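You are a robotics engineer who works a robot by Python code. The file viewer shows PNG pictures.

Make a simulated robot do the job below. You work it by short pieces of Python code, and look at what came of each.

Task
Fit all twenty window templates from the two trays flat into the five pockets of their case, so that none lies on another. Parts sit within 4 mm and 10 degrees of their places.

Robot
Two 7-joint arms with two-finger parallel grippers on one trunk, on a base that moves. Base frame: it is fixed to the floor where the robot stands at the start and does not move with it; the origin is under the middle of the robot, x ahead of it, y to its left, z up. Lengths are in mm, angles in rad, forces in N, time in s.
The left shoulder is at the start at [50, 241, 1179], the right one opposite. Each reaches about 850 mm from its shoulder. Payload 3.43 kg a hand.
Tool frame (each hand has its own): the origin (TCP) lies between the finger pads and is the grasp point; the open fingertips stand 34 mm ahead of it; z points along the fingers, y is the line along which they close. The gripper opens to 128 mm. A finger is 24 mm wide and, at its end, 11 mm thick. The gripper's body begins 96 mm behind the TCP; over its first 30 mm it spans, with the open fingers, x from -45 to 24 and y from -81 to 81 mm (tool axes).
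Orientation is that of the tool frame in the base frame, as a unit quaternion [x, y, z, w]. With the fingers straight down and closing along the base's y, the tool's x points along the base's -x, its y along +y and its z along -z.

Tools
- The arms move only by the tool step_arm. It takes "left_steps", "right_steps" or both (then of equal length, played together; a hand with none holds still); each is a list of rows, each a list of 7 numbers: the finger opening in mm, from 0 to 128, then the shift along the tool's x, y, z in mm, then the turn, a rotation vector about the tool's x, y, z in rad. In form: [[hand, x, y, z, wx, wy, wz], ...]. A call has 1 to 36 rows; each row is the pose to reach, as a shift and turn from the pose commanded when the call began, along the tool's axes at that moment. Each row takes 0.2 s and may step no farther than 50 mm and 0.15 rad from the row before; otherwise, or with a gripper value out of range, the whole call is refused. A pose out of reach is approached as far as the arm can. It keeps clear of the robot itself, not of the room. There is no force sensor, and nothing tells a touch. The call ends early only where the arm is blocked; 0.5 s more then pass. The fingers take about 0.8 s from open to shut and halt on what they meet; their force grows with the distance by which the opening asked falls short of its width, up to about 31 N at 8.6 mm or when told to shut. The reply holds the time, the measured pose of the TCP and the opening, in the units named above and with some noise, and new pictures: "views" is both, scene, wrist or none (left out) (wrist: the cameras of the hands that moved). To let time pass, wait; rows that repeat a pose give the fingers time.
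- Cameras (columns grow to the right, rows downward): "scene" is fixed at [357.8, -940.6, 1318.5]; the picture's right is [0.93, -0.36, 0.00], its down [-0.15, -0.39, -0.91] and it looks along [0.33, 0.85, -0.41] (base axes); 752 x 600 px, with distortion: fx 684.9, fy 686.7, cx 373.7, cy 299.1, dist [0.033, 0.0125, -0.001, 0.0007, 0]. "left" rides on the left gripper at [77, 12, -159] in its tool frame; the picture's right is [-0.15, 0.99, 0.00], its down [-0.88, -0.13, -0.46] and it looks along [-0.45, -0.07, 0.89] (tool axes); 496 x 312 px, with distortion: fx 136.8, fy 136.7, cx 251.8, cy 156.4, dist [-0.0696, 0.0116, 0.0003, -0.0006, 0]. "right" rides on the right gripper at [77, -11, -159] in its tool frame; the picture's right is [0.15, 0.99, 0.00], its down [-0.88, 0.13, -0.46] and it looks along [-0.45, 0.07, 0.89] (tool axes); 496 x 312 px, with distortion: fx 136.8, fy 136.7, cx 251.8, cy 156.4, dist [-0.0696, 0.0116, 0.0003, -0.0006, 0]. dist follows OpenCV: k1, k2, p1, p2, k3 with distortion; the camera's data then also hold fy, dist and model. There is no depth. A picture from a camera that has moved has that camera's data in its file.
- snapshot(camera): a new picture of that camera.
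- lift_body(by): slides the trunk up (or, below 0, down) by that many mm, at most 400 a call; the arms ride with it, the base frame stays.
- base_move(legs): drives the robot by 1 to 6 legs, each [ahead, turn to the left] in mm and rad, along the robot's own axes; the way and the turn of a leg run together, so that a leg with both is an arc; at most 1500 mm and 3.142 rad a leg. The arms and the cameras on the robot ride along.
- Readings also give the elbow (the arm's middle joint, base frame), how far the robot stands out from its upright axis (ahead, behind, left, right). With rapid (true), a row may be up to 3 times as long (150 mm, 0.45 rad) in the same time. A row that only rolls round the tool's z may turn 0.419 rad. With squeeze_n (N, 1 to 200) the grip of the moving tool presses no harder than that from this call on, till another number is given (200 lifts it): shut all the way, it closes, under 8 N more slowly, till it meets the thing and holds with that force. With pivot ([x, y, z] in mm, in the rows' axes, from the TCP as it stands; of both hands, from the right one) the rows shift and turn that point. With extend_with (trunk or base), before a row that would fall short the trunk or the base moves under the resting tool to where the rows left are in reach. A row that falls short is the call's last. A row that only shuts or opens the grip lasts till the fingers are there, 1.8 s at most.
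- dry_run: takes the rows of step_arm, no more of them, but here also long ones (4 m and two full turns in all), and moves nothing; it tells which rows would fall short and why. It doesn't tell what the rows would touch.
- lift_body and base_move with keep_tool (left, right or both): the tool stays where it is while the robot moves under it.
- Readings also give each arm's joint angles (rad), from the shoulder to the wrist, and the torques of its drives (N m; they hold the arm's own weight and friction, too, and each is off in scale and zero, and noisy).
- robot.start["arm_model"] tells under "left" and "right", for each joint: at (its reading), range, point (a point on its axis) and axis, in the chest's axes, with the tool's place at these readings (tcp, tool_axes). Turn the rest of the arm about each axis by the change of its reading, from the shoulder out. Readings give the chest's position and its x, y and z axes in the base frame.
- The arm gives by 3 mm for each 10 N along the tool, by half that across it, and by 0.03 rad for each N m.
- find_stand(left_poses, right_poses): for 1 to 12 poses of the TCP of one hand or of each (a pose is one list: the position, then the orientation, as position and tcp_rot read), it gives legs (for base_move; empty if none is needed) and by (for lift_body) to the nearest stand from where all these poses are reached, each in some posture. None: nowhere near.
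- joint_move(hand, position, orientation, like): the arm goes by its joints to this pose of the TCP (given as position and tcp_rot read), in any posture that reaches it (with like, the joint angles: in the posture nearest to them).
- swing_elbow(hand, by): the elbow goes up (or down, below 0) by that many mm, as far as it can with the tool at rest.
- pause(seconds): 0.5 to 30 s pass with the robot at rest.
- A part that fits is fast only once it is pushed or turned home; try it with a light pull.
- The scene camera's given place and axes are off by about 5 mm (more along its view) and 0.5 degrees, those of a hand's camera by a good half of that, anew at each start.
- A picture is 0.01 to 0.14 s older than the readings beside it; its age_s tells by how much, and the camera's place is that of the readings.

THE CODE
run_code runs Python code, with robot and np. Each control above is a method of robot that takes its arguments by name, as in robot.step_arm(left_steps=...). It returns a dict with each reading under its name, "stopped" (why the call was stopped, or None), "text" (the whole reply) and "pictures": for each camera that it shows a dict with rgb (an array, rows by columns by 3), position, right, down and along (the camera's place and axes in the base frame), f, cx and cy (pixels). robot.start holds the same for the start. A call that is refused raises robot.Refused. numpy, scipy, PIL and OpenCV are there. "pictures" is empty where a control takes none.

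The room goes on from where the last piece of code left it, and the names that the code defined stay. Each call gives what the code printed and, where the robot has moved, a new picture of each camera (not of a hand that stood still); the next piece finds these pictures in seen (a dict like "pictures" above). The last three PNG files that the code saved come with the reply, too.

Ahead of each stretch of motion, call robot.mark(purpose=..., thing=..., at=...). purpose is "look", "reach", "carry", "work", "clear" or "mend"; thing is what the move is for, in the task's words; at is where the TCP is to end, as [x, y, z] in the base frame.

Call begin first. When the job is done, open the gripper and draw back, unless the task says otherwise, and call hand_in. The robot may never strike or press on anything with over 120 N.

Request:
begin()

```text
The code runs in /workdir/runs/start0.
t: 0.0
left_position: [394.0, 274.2, 1133.0]
left_tcp_rot: [0.0, 1.0, 0.0, 0.001]
left_width: 128.1
left_joint angles: [-0.588, 2.234, 0.956, 1.869, 2.157, -1.625, 0.796]
left_joint torques: [12.94, 4.17, 3.5, -2.99, 0.08, -0.12, 0.04]
left_elbow: [173.1, 474.4, 1341.4]
right_position: [430.9, -88.9, 1089.0]
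right_tcp_rot: [0.0, 1.0, 0.0, 0.0]
right_width: 128.0
right_joint angles: [1.71, 0.443, -1.283, 1.688, -1.396, 1.897, -1.848]
right_joint torques: [12.36, 0.06, 6.08, -0.34, 0.07, -0.09, -0.06]
right_elbow: [333.5, -354.7, 1225.4]
trunk travel left (down, up): [-350.0, 51.0]
robot x, y, heading: [-2.1, 0.4, 0.001]
stands out: [476.0, 280.0, 548.0, 422.0]
chest position: [0.5, 0.4, 1179.3]
chest axes: [[1.0, 0.0, 0.0], [0.0, 1.0, 0.0], [0.0, 0.0, 1.0]]
at 0 s; pictures: scene, right, left
```

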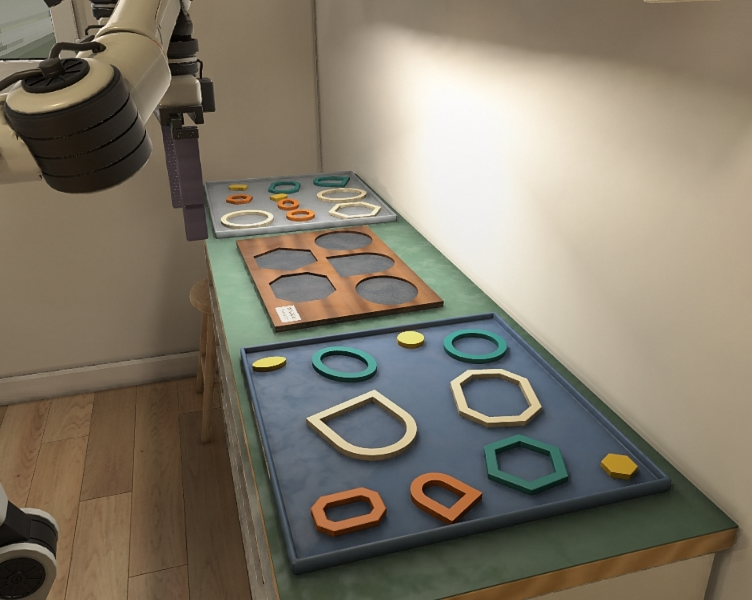

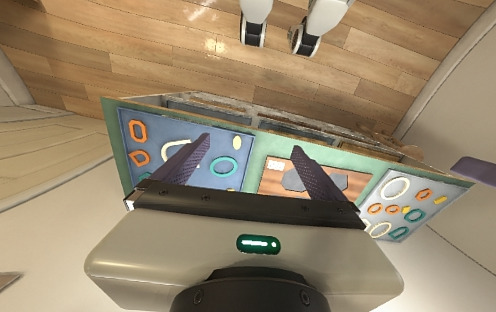

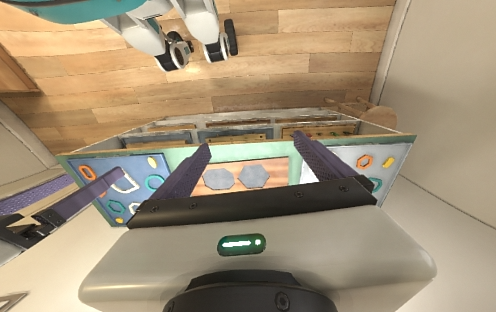

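```python
import json, cv2
from PIL import Image
s=robot.start
for k,v in s.items():
    if k!='pictures': print(k, v)
for k,p in s['pictures'].items():
    print(k,{a:(b if a!='rgb' else b.shape) for a,b in p.items()})
    Image.fromarray(p['rgb']).save(f'start_{k}.png')
im=Image.fromarray(s['pictures']['scene']['rgb'])
im.crop((190,150,470,350)).resize((1400,1000),Image.BICUBIC).save('a.png')
im.crop((220,300,700,590)).resize((1440,870),Image.BICUBIC).save('b.png')
print([x for x in dir(robot) if not x.startswith('_')])
```

```text
stopped None
text t: 0.0
left_position: [394.0, 274.2, 1133.0]
left_tcp_rot: [0.0, 1.0, 0.0, 0.001]
left_width: 128.1
left_joint angles: [-0.588, 2.234, 0.956, 1.869, 2.157, -1.625, 0.796]
left_joint torques: [12.94, 4.17, 3.5, -2.99, 0.08, -0.12, 0.04]
left_elbow: [173.1, 474.4, 1341.4]
right_position: [430.9, -88.9, 1089.0]
right_tcp_rot: [0.0, 1.0, 0.0, 0.0]
right_width: 128.0
right_joint angles: [1.71, 0.443, -1.283, 1.688, -1.396, 1.897, -1.848]
right_joint torques: [12.36, 0.06, 6.08, -0.34, 0.07, -0.09, -0.06]
right_elbow: [333.5, -354.7, 1225.4]
trunk travel left (down, up): [-350.0, 51.0]
robot x, y, heading: [-2.1, 0.4, 0.001]
stands out: [476.0, 280.0, 548.0, 422.0]
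chest position: [0.5, 0.4, 1179.3]
chest axes: [[1.0, 0.0, 0.0], [0.0, 1.0, 0.0], [0.0, 0.0, 1.0]]
t 0.0
left_position [394.0, 274.2, 1133.0]
left_tcp_rot [0.0, 1.0, 0.0, 0.001]
left_width 128.1
left_joint angles [-0.588, 2.234, 0.956, 1.869, 2.157, -1.625, 0.796]
left_joint torques [12.94, 4.17, 3.5, -2.99, 0.08, -0.12, 0.04]
left_elbow [173.1, 474.4, 1341.4]
right_position [430.9, -88.9, 1089.0]
right_tcp_rot [0.0, 1.0, 0.0, 0.0]
right_width 128.0
right_joint angles [1.71, 0.443, -1.283, 1.688, -1.396, 1.897, -1.848]
right_joint torques [12.36, 0.06, 6.08, -0.34, 0.07, -0.09, -0.06]
right_elbow [333.5, -354.7, 1225.4]
trunk travel left (down, up) [-350.0, 51.0]
robot x, y, heading [-2.1, 0.4, 0.001]
stands out [476.0, 280.0, 548.0, 422.0]
chest position [0.5, 0.4, 1179.3]
chest axes [[1.0, 0.0, 0.0], [0.0, 1.0, 0.0], [0.0, 0.0, 1.0]]
arm_model {'left': {'at': [-0.5887, 2.23402, 0.95557, 1.8689, 2.15688, -1.62525, 0.79535], 'range': [[-1.15192, 2.96706], [-0.40143, 2.56563], [-2.56563, 2.56563], [0.03491, 2.51327], [-2.86234, 2.86234], [-2.00713, 2.00713], [-3.00197, 3.00197]], 'point': [[50.0, 176.7, 0.0], [50.0, 241.1, 0.0], [81.8, 314.4, 47.6], [172.7, 475.4, 163.0], [251.4, 419.1, 179.3], [394.2, 273.9, 190.5], [394.2, 273.9, 135.5]], 'axis': [[0.0, -1.0, 0.0], [0.8316, 0.0, -0.5553], [-0.3419, -0.788, -0.512], [0.4267, 0.3553, -0.8317], [-0.6999, 0.7121, -0.0549], [-0.7132, -0.701, -0.0003], [-0.0005, 0.0001, 1.0]], 'slides': [False, False, False, False, False, False, False], 'tcp': [394.3, 273.8, -45.5], 'tool_axes': [[-1.0, -0.0014, -0.0005], [-0.0014, 1.0, -0.0001], [0.0005, -0.0001, -1.0]]}, 'right': {'at': [1.71077, 0.44262, -1.28299, 1.68861, -1.39557, 1.89787, -1.84813], 'range': [[-1.15192, 2.96706], [-0.40143, 2.56563], [-2.56563, 2.56563], [0.03491, 2.51327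], [-2.86234, 2.86234], [-2.00713, 2.00713], [-3.00197, 3.00197]], 'point': [[50.0, -176.8, 0.0], [50.0, -241.2, 0.0], [133.2, -281.0, 11.7], [334.7, -356.6, 45.8], [378.3, -275.6, 80.0], [431.2, -89.9, 145.5], [431.2, -89.9, 90.5]], 'axis': [[0.0, -1.0, 0.0], [0.1395, 0.0, -0.9902], [0.8948, -0.4284, 0.126], [-0.2542, -0.2566, 0.9325], [0.2594, 0.9108, 0.3213], [-0.9618, 0.2739, 0.0001], [-0.0001, 0.0, -1.0]], 'slides': [False, False, False, False, False, False, False], 'tcp': [431.2, -89.9, -90.5], 'tool_axes': [[-1.0, 0.0001, 0.0001], [0.0001, 1.0, 0.0], [-0.0001, 0.0, -1.0]]}}
scene {'position': array([ 357.8, -940.6, 1318.5]), 'right': array([ 0.9322, -0.3619,  0.    ]), 'down': array([-0.1502, -0.3869, -0.9098]), 'along': array([ 0.3293,  0.8481, -0.415 ]), 'f': 684.9, 'cx': 373.7, 'cy': 299.1, 'fy': 686.7, 'dist': array([ 0.033 ,  0.0125, -0.001 ,  0.0007,  0.    ]), 'model': 'radial', 'age_s': 0.104, 'rgb': (600, 752, 3)}
right {'position': array([ 354.3, -100.7, 1247.6]), 'right': array([-1.466e-01,  9.892e-01, -2.000e-04]), 'down': array([0.8805, 0.1306, 0.4556]), 'along': array([ 0.4507,  0.0666, -0.8902]), 'f': 136.8, 'cx': 251.8, 'cy': 156.4, 'fy': 136.7, 'dist': array([-0.0696,  0.0116,  0.0003, -0.0006,  0.    ]), 'model': 'radial', 'age_s': 0.109, 'rgb': (312, 496, 3)}
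left {'position': array([ 317.1,  286. , 1290.9]), 'right': array([0.1461, 0.9892, 0.0012]), 'down': array([ 0.8801, -0.1306,  0.4565]), 'along': array([ 0.4518, -0.0656, -0.8897]), 'f': 136.8, 'cx': 251.8, 'cy': 156.4, 'fy': 136.7, 'dist': array([-0.0696,  0.0116,  0.0003, -0.0006,  0.    ]), 'model': 'radial', 'age_s': 0.111, 'rgb': (312, 496, 3)}
['Refused', 'start']
at 0 s; pictures: start_left.png, a.png, b.png
```

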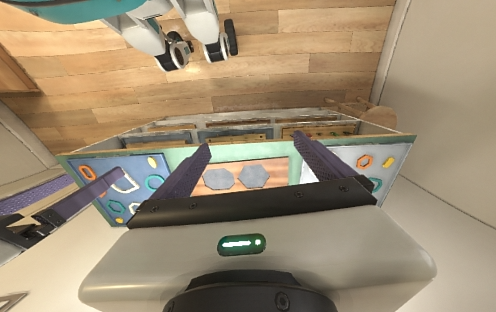

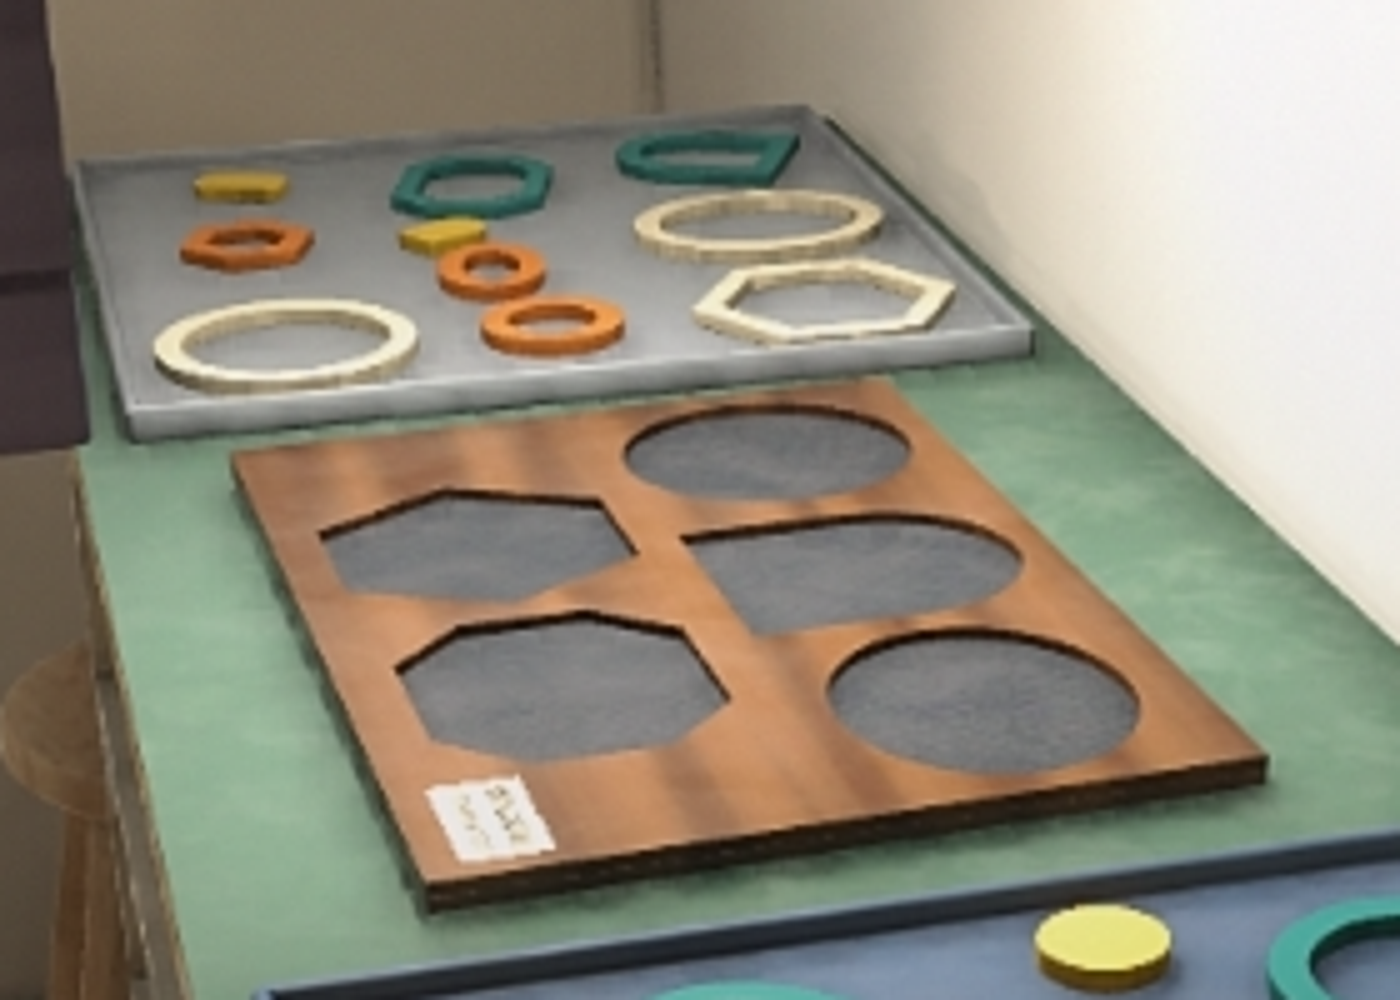

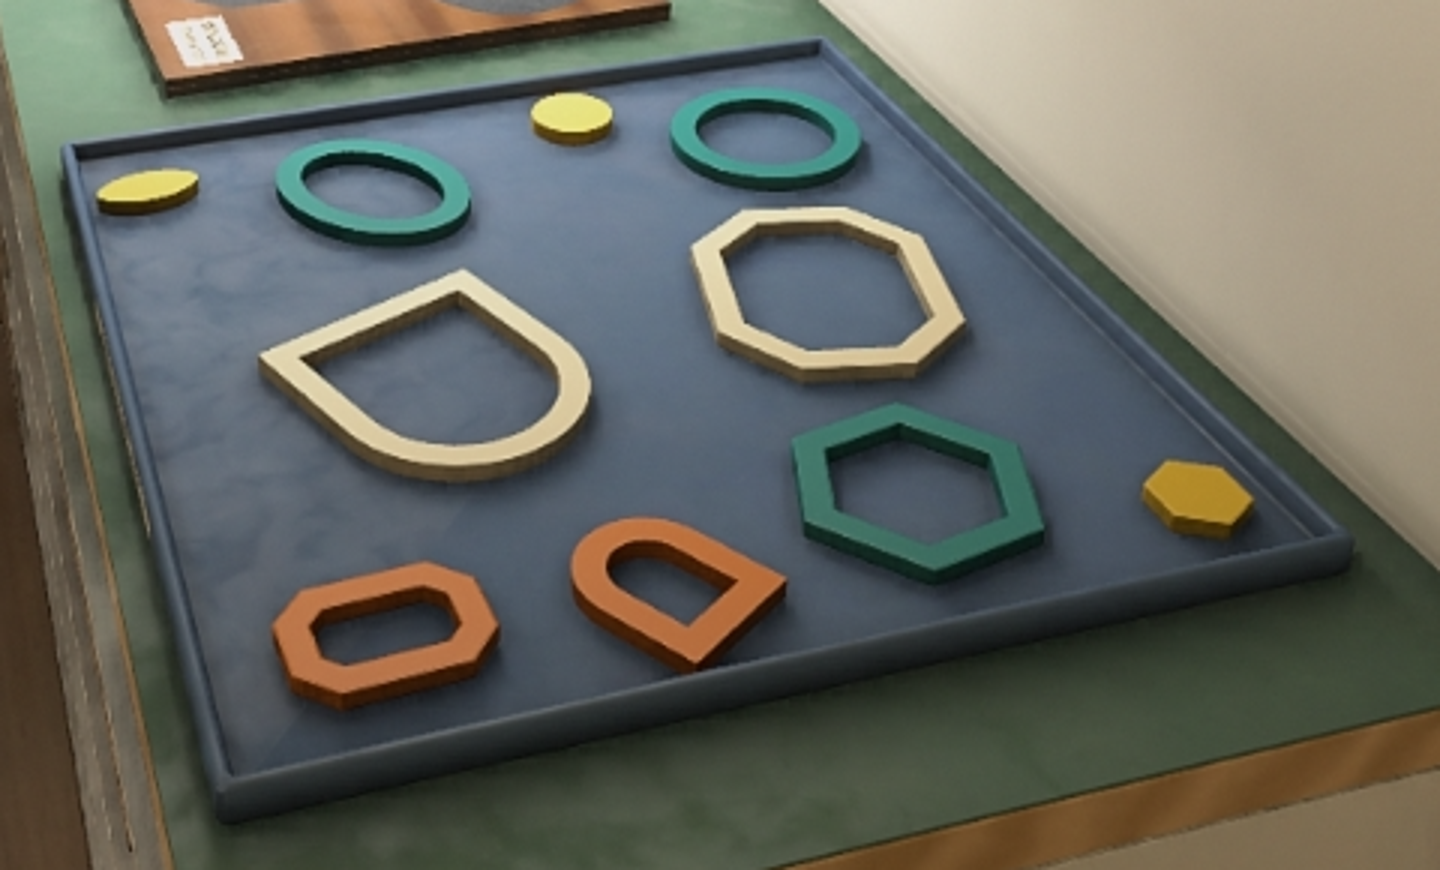

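```python
from scipy.spatial.transform import Rotation as Rot
from scipy.optimize import least_squares
def avg_snap(cam,n=6):
    ps=[robot.snapshot(camera=cam) for i in range(n)]
    p=dict(ps[0]['pictures'][cam])
    p['rgb']=np.mean([q['pictures'][cam]['rgb'].astype(np.float32) for q in ps],0)
    for k in ['position','right','down','along']:
        p[k]=np.mean([q['pictures'][cam][k] for q in ps],0)
    p['all']=ps
    return p
S0=avg_snap('scene',8); L0=avg_snap('left',6); R0=avg_snap('right',6)
print({k:v for k,v in L0['all'][0].items() if k!='pictures'})
for q in L0['all']: print(q['pictures']['left']['position'],q['pictures']['left']['along'])
print(np.std([q['pictures']['scene']['rgb'].astype(float) for q in S0['all']],0).mean())
def up(img,box,sc,name):
    im=Image.fromarray(np.clip(img,0,255).astype(np.uint8)).crop(box)
    im=im.resize((im.width*sc,im.height*sc),Image.BICUBIC); im.save(name); return im
up(L0['rgb'],(50,110,430,250),4,'a.png');up(R0['rgb'],(90,80,480,250),4,'b.png')
```

```text
{'stopped': None, 'text': 'taken', 'taken': ''}
[ 317.1  286.  1290.9] [ 0.4518 -0.0656 -0.8897]
[ 317.1  286.  1290.9] [ 0.4518 -0.0656 -0.8897]
[ 317.1  286.  1290.9] [ 0.4518 -0.0656 -0.8897]
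[ 317.1  286.  1290.9] [ 0.4518 -0.0656 -0.8897]
[ 317.1  286.  1290.9] [ 0.4518 -0.0656 -0.8897]
[ 317.1  286.  1290.9] [ 0.4518 -0.0656 -0.8897]
0.6905475051062027
at 0 s; pictures: a.png, b.png
```

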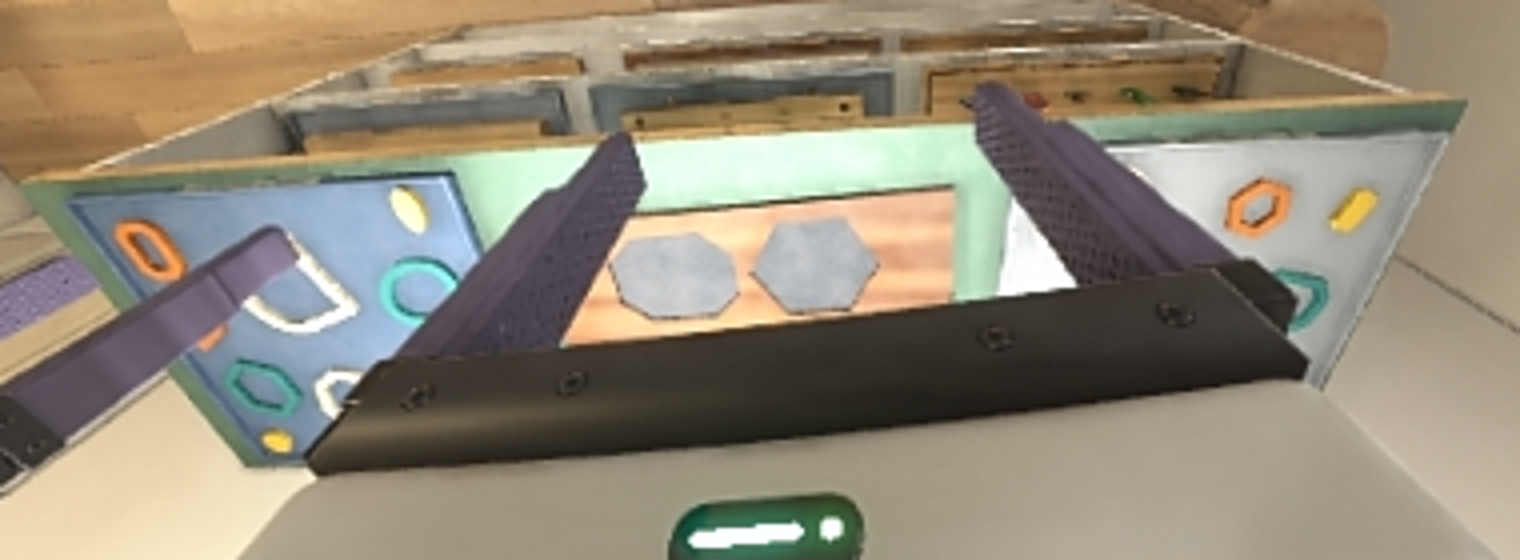

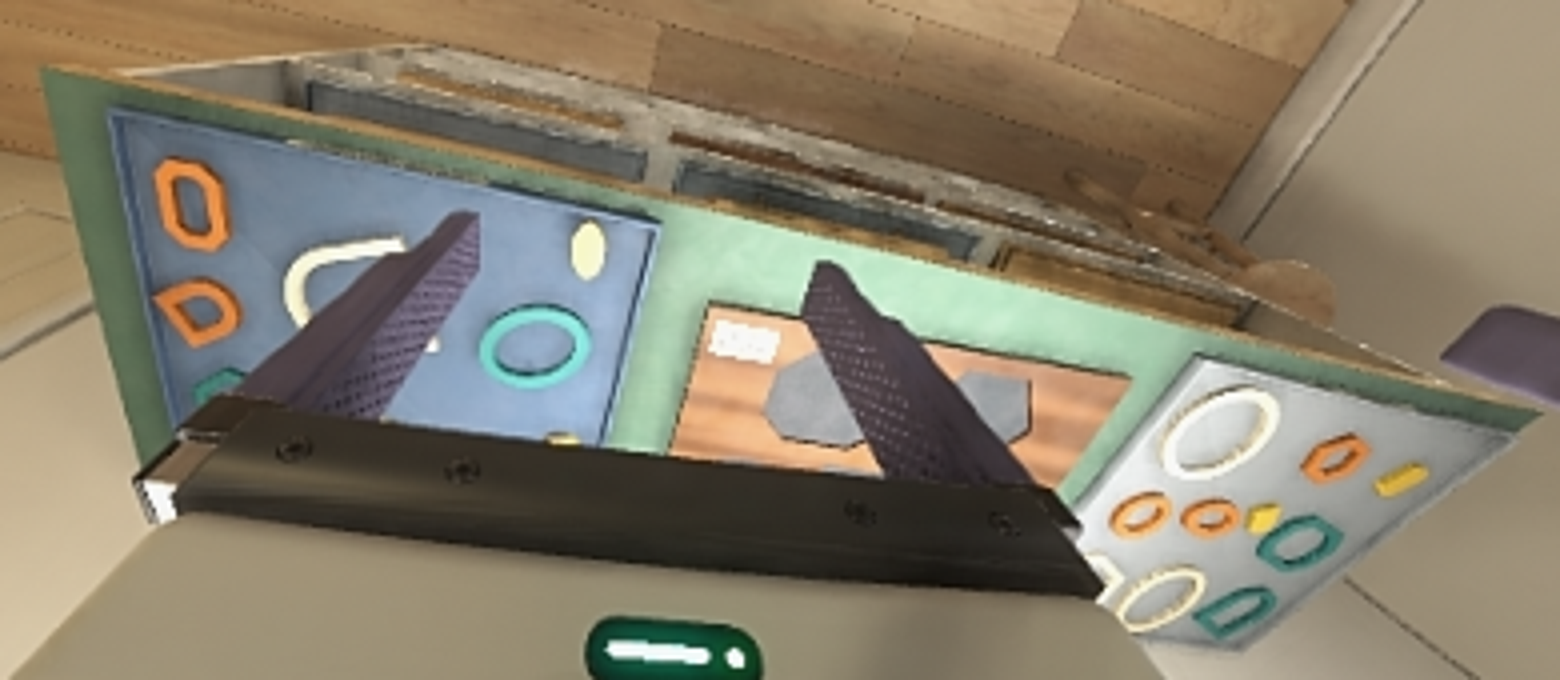

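```python
def camR(p):
    R=np.array([p['right'],p['down'],p['along']],float)
    u,s_,vt=np.linalg.svd(R); return u@vt   # world->cam
def Kd(p): return np.array([[p['f'],0,p['cx']],[0,p['fy'],p['cy']],[0,0,1.]]),np.array(p['dist'],float)
def proj(p,X):
    X=np.asarray(X,float); c=(X-p['position'])@camR(p).T
    x=c[...,0]/c[...,2]; y=c[...,1]/c[...,2]; k1,k2,p1,p2,k3=p['dist']
    r2=x*x+y*y; f=1+k1*r2+k2*r2*r2+k3*r2**3
    xd=x*f+2*p1*x*y+p2*(r2+2*x*x); yd=y*f+p1*(r2+2*y*y)+2*p2*x*y
    return np.stack([p['f']*xd+p['cx'],p['fy']*yd+p['cy']],-1)
def ray(p,uv):
    K,d=Kd(p); uv=np.asarray(uv,float)
    n=cv2.undistortPointsIter(uv.reshape(-1,1,2),K,d,None,None,(3,100,1e-9)).reshape(-1,2)
    v=np.c_[n,np.ones(len(n))]@camR(p); v/=np.linalg.norm(v,axis=1)[:,None]
    return v.reshape(uv.shape[:-1]+(3,))
def onz(p,uv,z):
    v=ray(p,uv); t=(z-p['position'][2])/v[...,2]; return p['position']+v*t[...,None]
def tri(obs):
    A=np.zeros((3,3));b=np.zeros(3)
    for p,uv in obs:
        v=ray(p,uv);M=np.eye(3)-np.outer(v,v);A+=M;b+=M@p['position']
    X=np.linalg.solve(A,b)
    return X,[np.round(proj(p,X)-uv,1) for p,uv in obs]
l=lambda x,y:(50+x/4-.5,110+y/4-.5); r=lambda x,y:(90+x/4-.5,80+y/4-.5)
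sa=lambda x,y:(190+x/5-.5,150+y/5-.5); sb=lambda x,y:(220+x/3-.5,300+y/3-.5)
pts={'yel_oval':[(S0,sb(148,186)),(L0,l(409,208)),(R0,r(588,251))],
'teal_oval':[(S0,sb(373,186)),(R0,r(535,347))],
'or_oct':[(S0,sb(386,627)),(L0,l(148,250)),(R0,r(191,204))],
'yel_hex':[(S0,sb(1198,492)),(L0,l(277,440))],
'case_c':[(S0,sa(232,454)),(L0,l(953,185)),(R0,r(1131,376))],
'case_c2':[(S0,sa(425,884)),(R0,r(708,305))],
'or_hex':[(S0,sa(247,240)),(L0,l(1260,207)),(R0,r(1335,455))],
'yel':[(S0,sa(241,182)),(L0,l(1354,208)),(R0,r(1402,478))],
}
for k,o in pts.items(): print(k,*tri(o))
```

```text
yel_oval [ 513.23748207 -127.08695072  851.01936142] [array([-4.7,  1.7]), array([0.9, 1.6]), array([-0.6, -0.1])]
teal_oval [ 612.80877411 -161.85506273  848.58057268] [array([-2.3,  1.9]), array([-0.1,  1.2])]
or_oct [ 517.95247347 -440.13901803  851.88758408] [array([-7. ,  2.8]), array([1.8, 1.3]), array([-1.5, -0. ])]
yel_hex [ 807.97484799 -484.82200242  855.36970685] [array([-3.6,  4.1]), array([-0.2,  1.2])]
case_c [565.50667748 385.05941969 846.38808099] [array([-3.5,  2. ]), array([0.4, 1.4]), array([-0.4,  0.7])]
case_c2 [550.03855141 -23.43630591 849.64855618] [array([-1.8,  1.2]), array([-0.1,  1. ])]
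or_hex [631.87305029 688.76635782 845.81778425] [array([-2.7,  1.9]), array([0.3, 0.6]), array([-0.3,  1.3])]
yel [649.12285991 791.3096634  847.32943067] [array([-2.5,  1.7]), array([0.6, 0.9]), array([-0.6,  0.8])]
at 0 s; pictures: none, as the robot has not moved
```

```python
def ortho(p,z,x0,x1,y0,y1,s=1.0,img=None):
    # rows: x descending ; cols: y descending (view from above, robot at the bottom)
    xs=x1-(np.arange(int((x1-x0)*s))+.5)/s; ys=y1-(np.arange(int((y1-y0)*s))+.5)/s
    X,Y=np.meshgrid(xs,ys,indexing='ij'); P=np.stack([X,Y,np.full_like(X,z)],-1)
    uv=proj(p,P).astype(np.float32)
    c=(P-p['position'])@camR(p).T
    bad=(c[...,2]<1)|(np.hypot(c[...,0],c[...,1])>2.6*c[...,2]); uv[bad]=-100
    o=cv2.remap(np.asarray(p['rgb'] if img is None else img,np.float32),uv[...,0],uv[...,1],cv2.INTER_CUBIC)
    return np.clip(o,0,255).astype(np.uint8)
def grid(o,x0,x1,y0,y1,s,step=100):
    o=o.copy()
    for x in range(int(np.ceil(x0/step))*step,int(x1),step):
        r_=int((x1-x)*s); cv2.line(o,(0,r_),(12,r_),(255,0,0),1); cv2.putText(o,str(x),(14,r_+4),0,.45,(255,0,0),1)
    for y in range(int(np.ceil(y0/step))*step,int(y1),step):
        c_=int((y1-y)*s); cv2.line(o,(c_,0),(c_,12),(255,0,0),1); cv2.putText(o,str(y),(c_-14,26),0,.45,(255,0,0),1)
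    return o
B=(400,1000,-620,920)
Image.fromarray(grid(ortho(S0,849,*B,1.0),*B,1.0)).save('a.png')
Image.fromarray(grid(ortho(R0,849,*B,1.0),*B,1.0)).save('b.png')
Image.fromarray(grid(ortho(L0,849,*B,1.0),*B,1.0)).save('c.png')
```

```text
at 0 s; pictures: a.png, b.png, c.png
```

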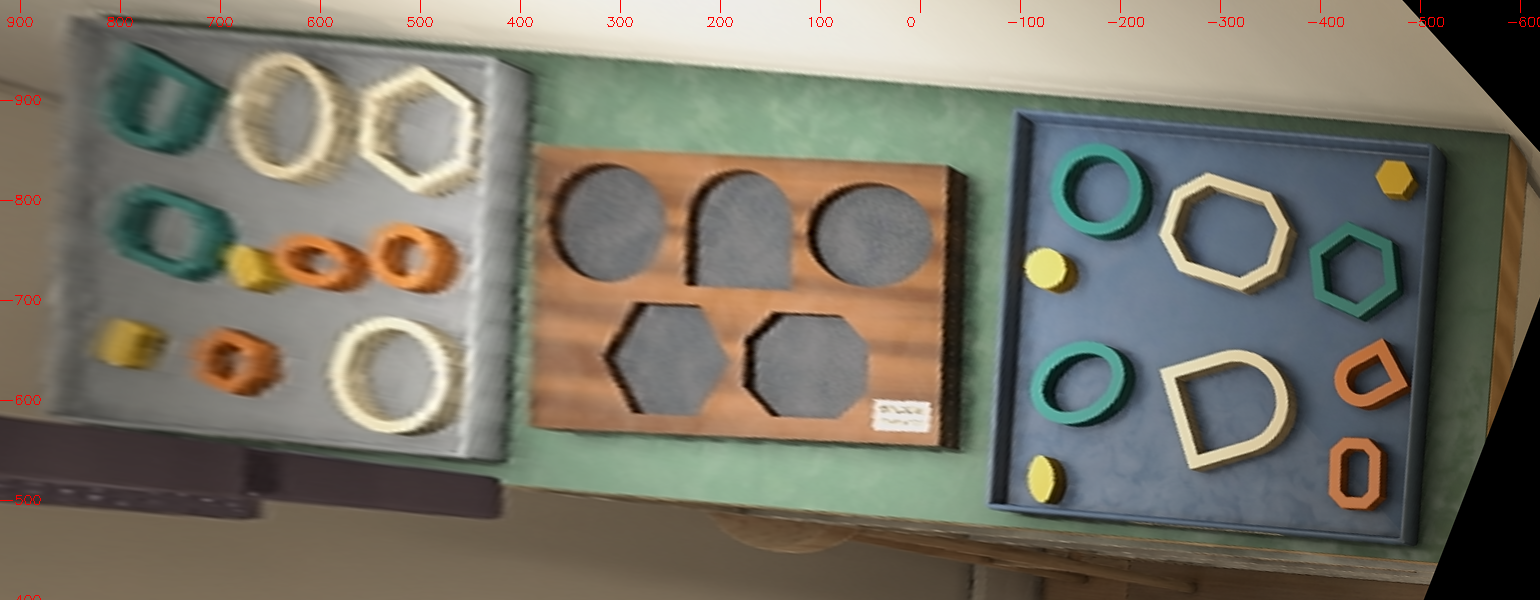

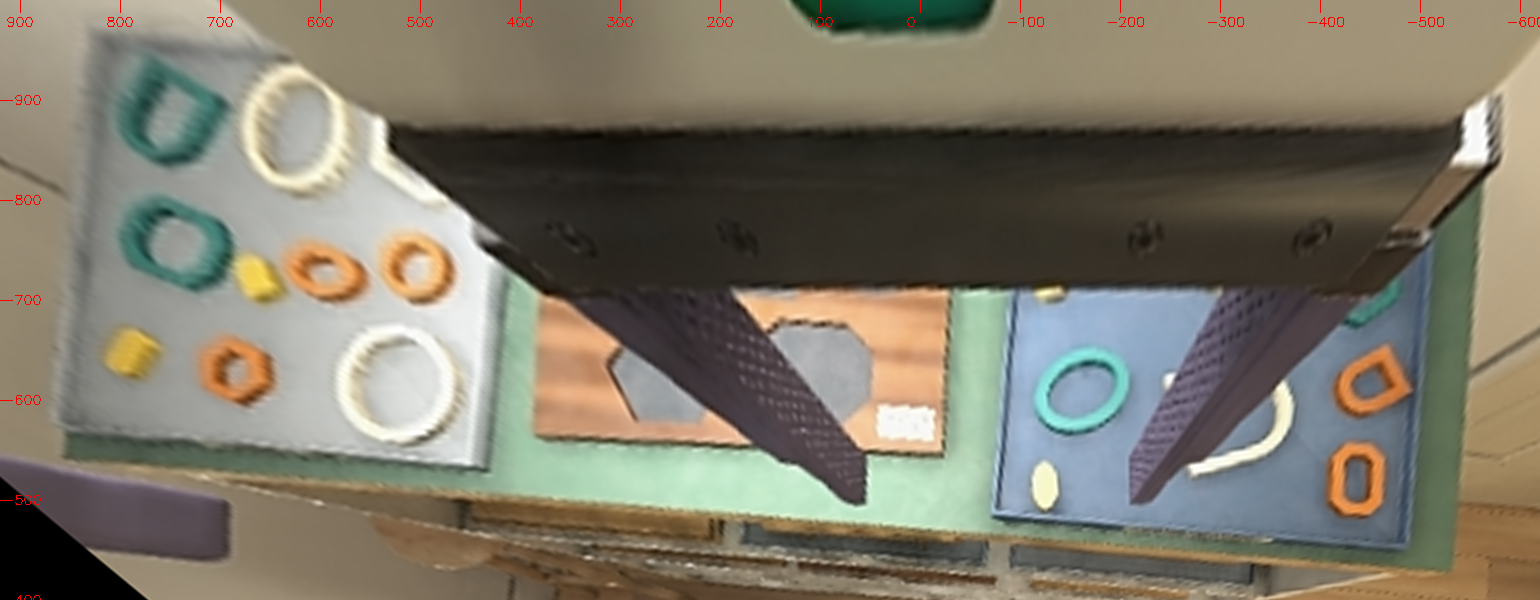

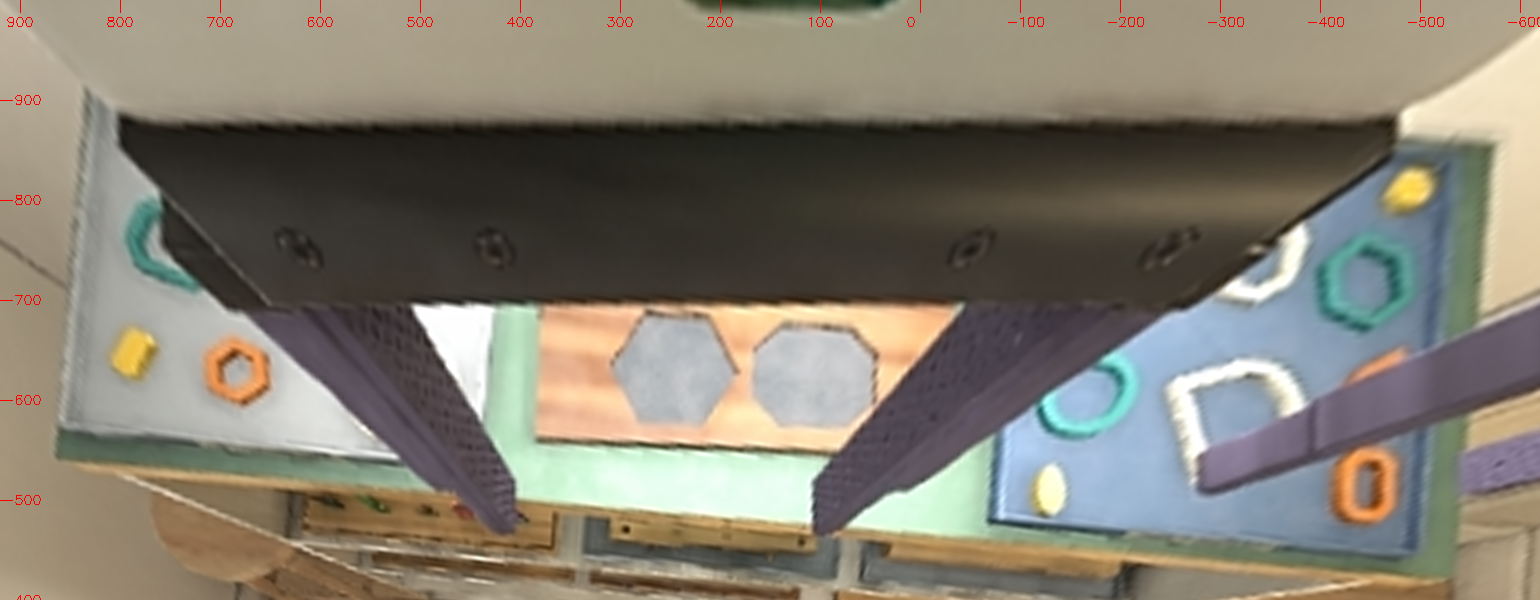

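```python
B2=(-400,800,-700,1200)
Image.fromarray(grid(ortho(R0,90,*B2,0.75),*B2,0.75)).save('a.png')
Image.fromarray(grid(ortho(L0,90,*B2,0.75),*B2,0.75)).save('b.png')
up(L0['rgb'],(0,0,270,100),5,'c.png')
q=[0,1,0,0]
def fs(**k):
    try:
        r_=robot.find_stand(**k); print(r_['text'])
    except Exception as e: print('ERR',e)
fs(right_poses=[[810,-480,885]+q])
fs(right_poses=[[810,-480,885]+q,[633,245,885]+q])
fs(right_poses=[[810,-480,885]+q,[770,308,885]+q])
fs(left_poses=[[885,750,885]+q])
fs(left_poses=[[885,750,885]+q,[765,178,885]+q])
fs(left_poses=[[885,750,885]+q,[757,45,885]+q])
fs(left_poses=[[885,750,885]+q,[757,45,885]+q],right_poses=[[810,-480,885]+q,[770,308,885]+q])
```

```text
legs: [[0.0, -0.983], [270.4, 0.0], [0.0, 1.506]]
by: 0.0
legs: [[0.0, -0.464], [167.7, 0.0], [0.0, 1.511]]
by: 0.0
legs: [[0.0, -0.785], [212.1, 0.0], [0.0, 2.356]]
by: 0.0
legs: [[0.0, 1.211], [640.8, 0.0], [0.0, -1.735]]
by: 0.0
legs: [[0.0, 1.211], [640.8, 0.0], [0.0, -2.782]]
by: 0.0
legs: [[0.0, 1.293], [546.0, 0.0], [0.0, -2.864]]
by: 0.0
legs: None
by: None
at 0 s; pictures: scene, a.png, b.png, c.png
```

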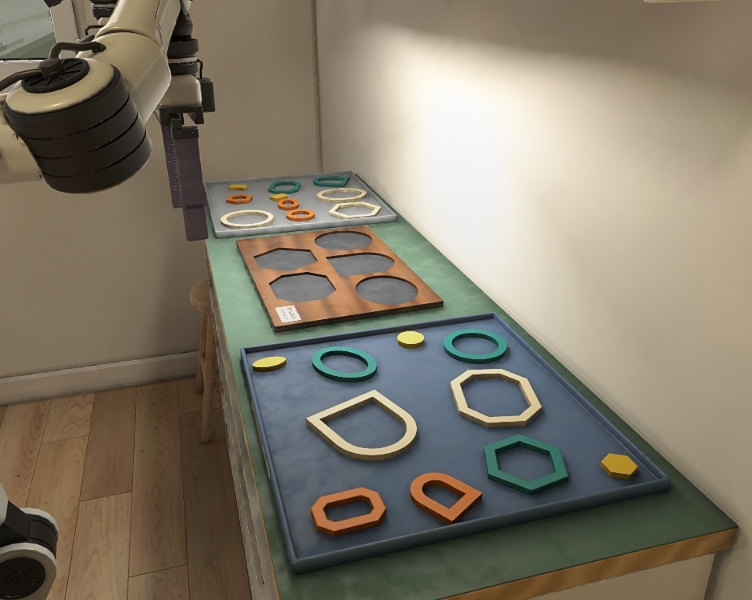

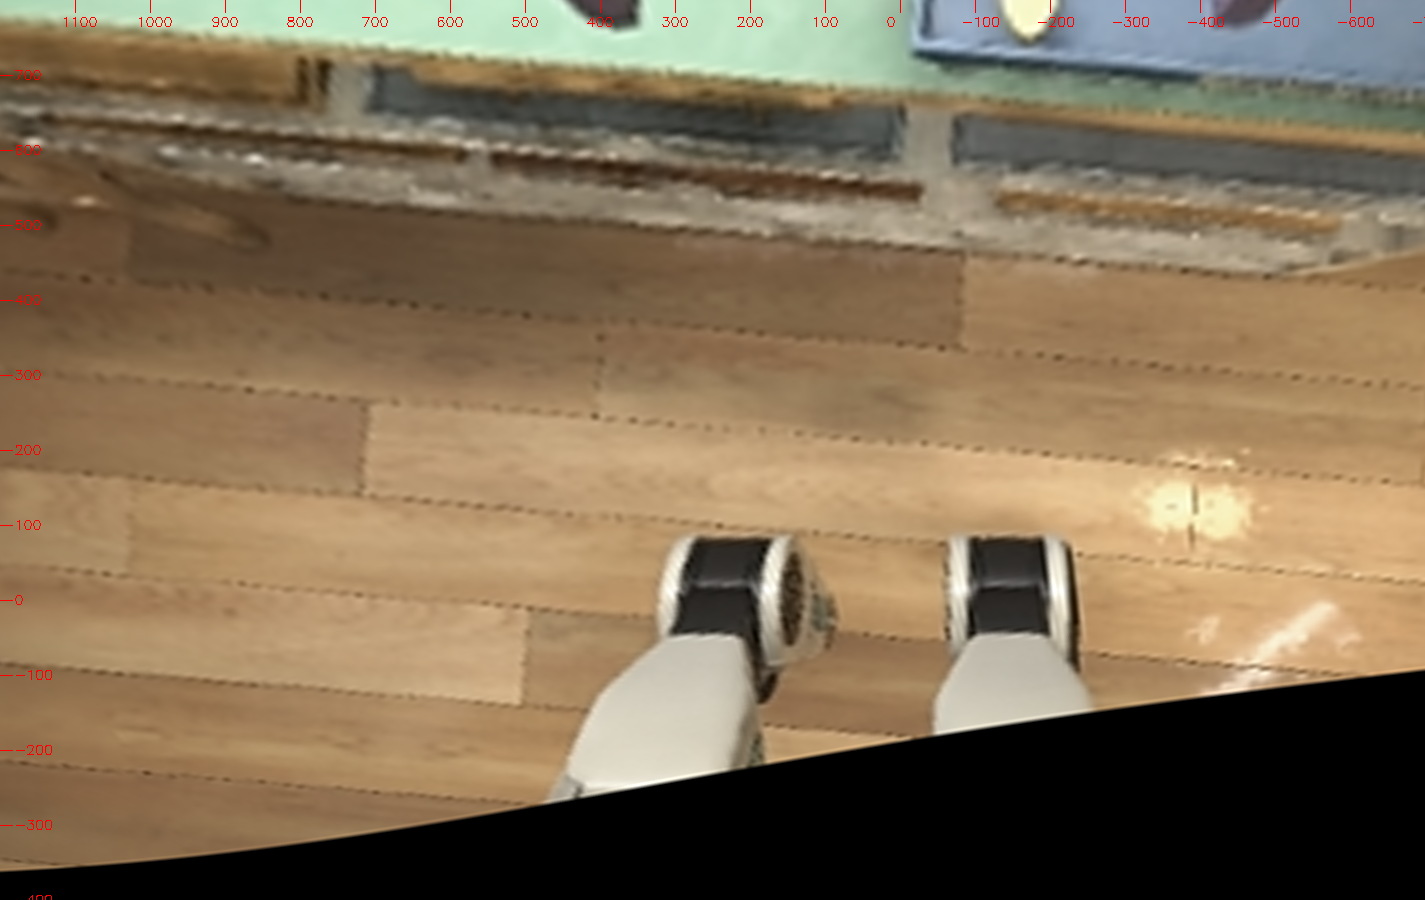

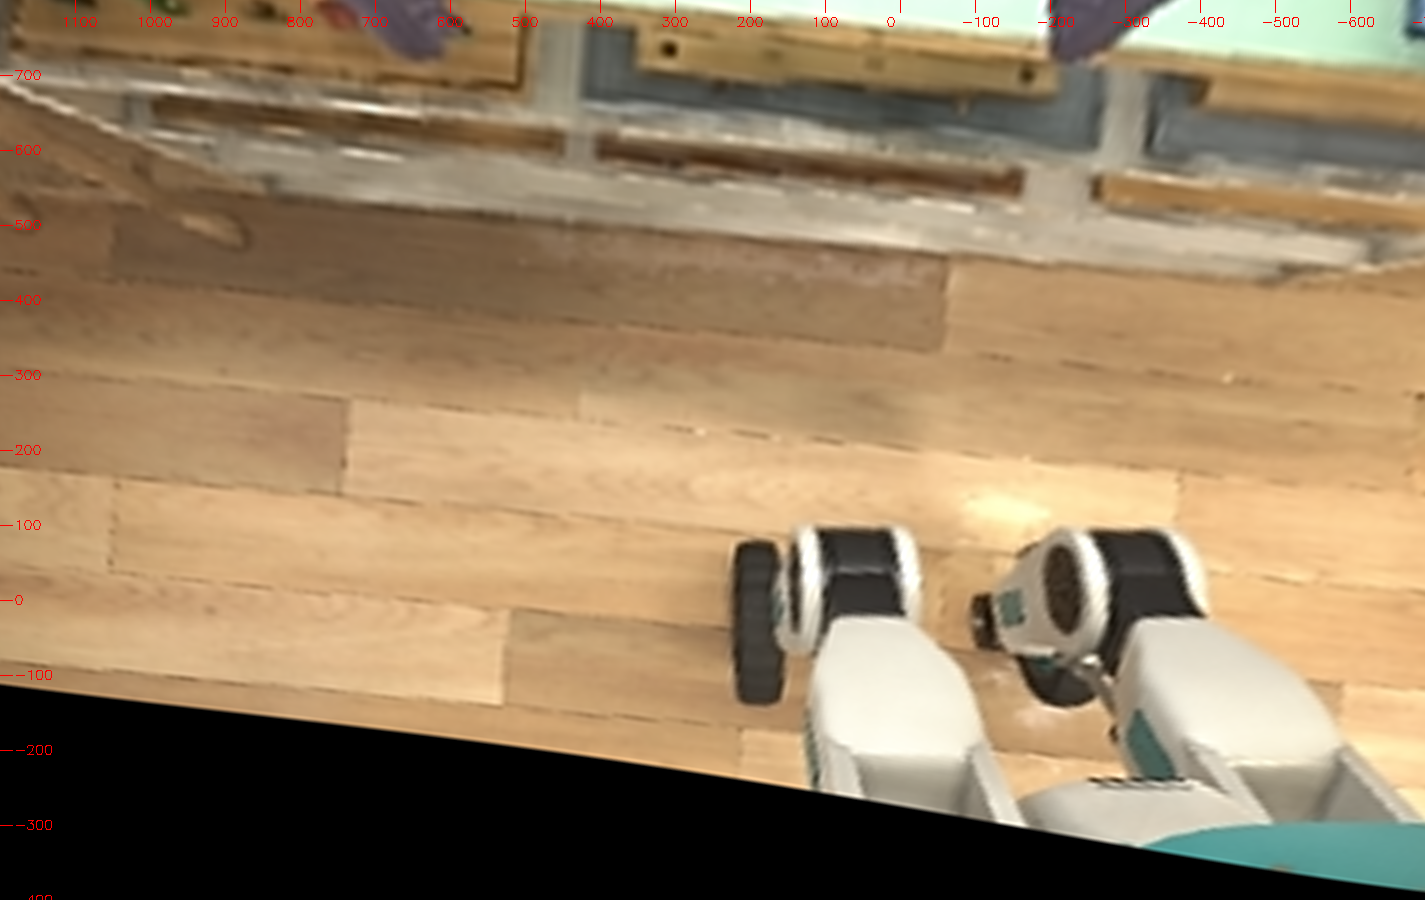

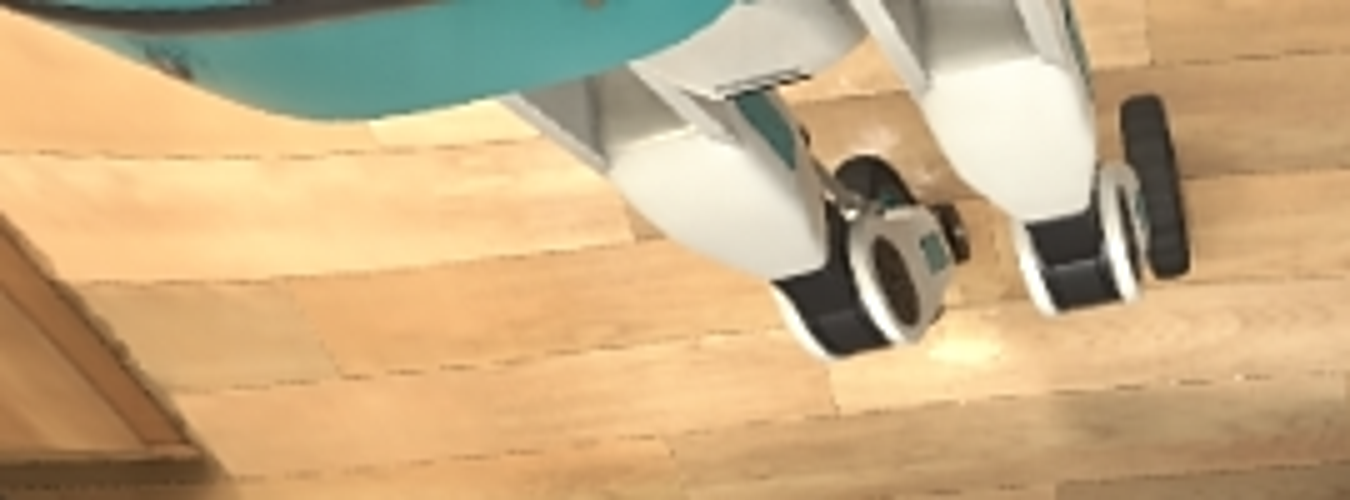

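```python
def upn(img,box,sc,name,m=Image.NEAREST):
    im=Image.fromarray(np.clip(img,0,255).astype(np.uint8)).crop(box)
    im=im.resize((im.width*sc,im.height*sc),m); im.save(name)
upn(S0['rgb'],(295,380,495,545),7,'a.png')
upn(S0['rgb'],(235,220,450,335),7,'b.png')
upn(R0['rgb'],(110,95,270,195),9,'c.png')
import os; print(os.cpu_count())
try:
    import numba; print('numba')
except Exception as e: print(e)
```

```text
2
No module named 'numba'
at 0 s; pictures: a.png, b.png, c.png
```

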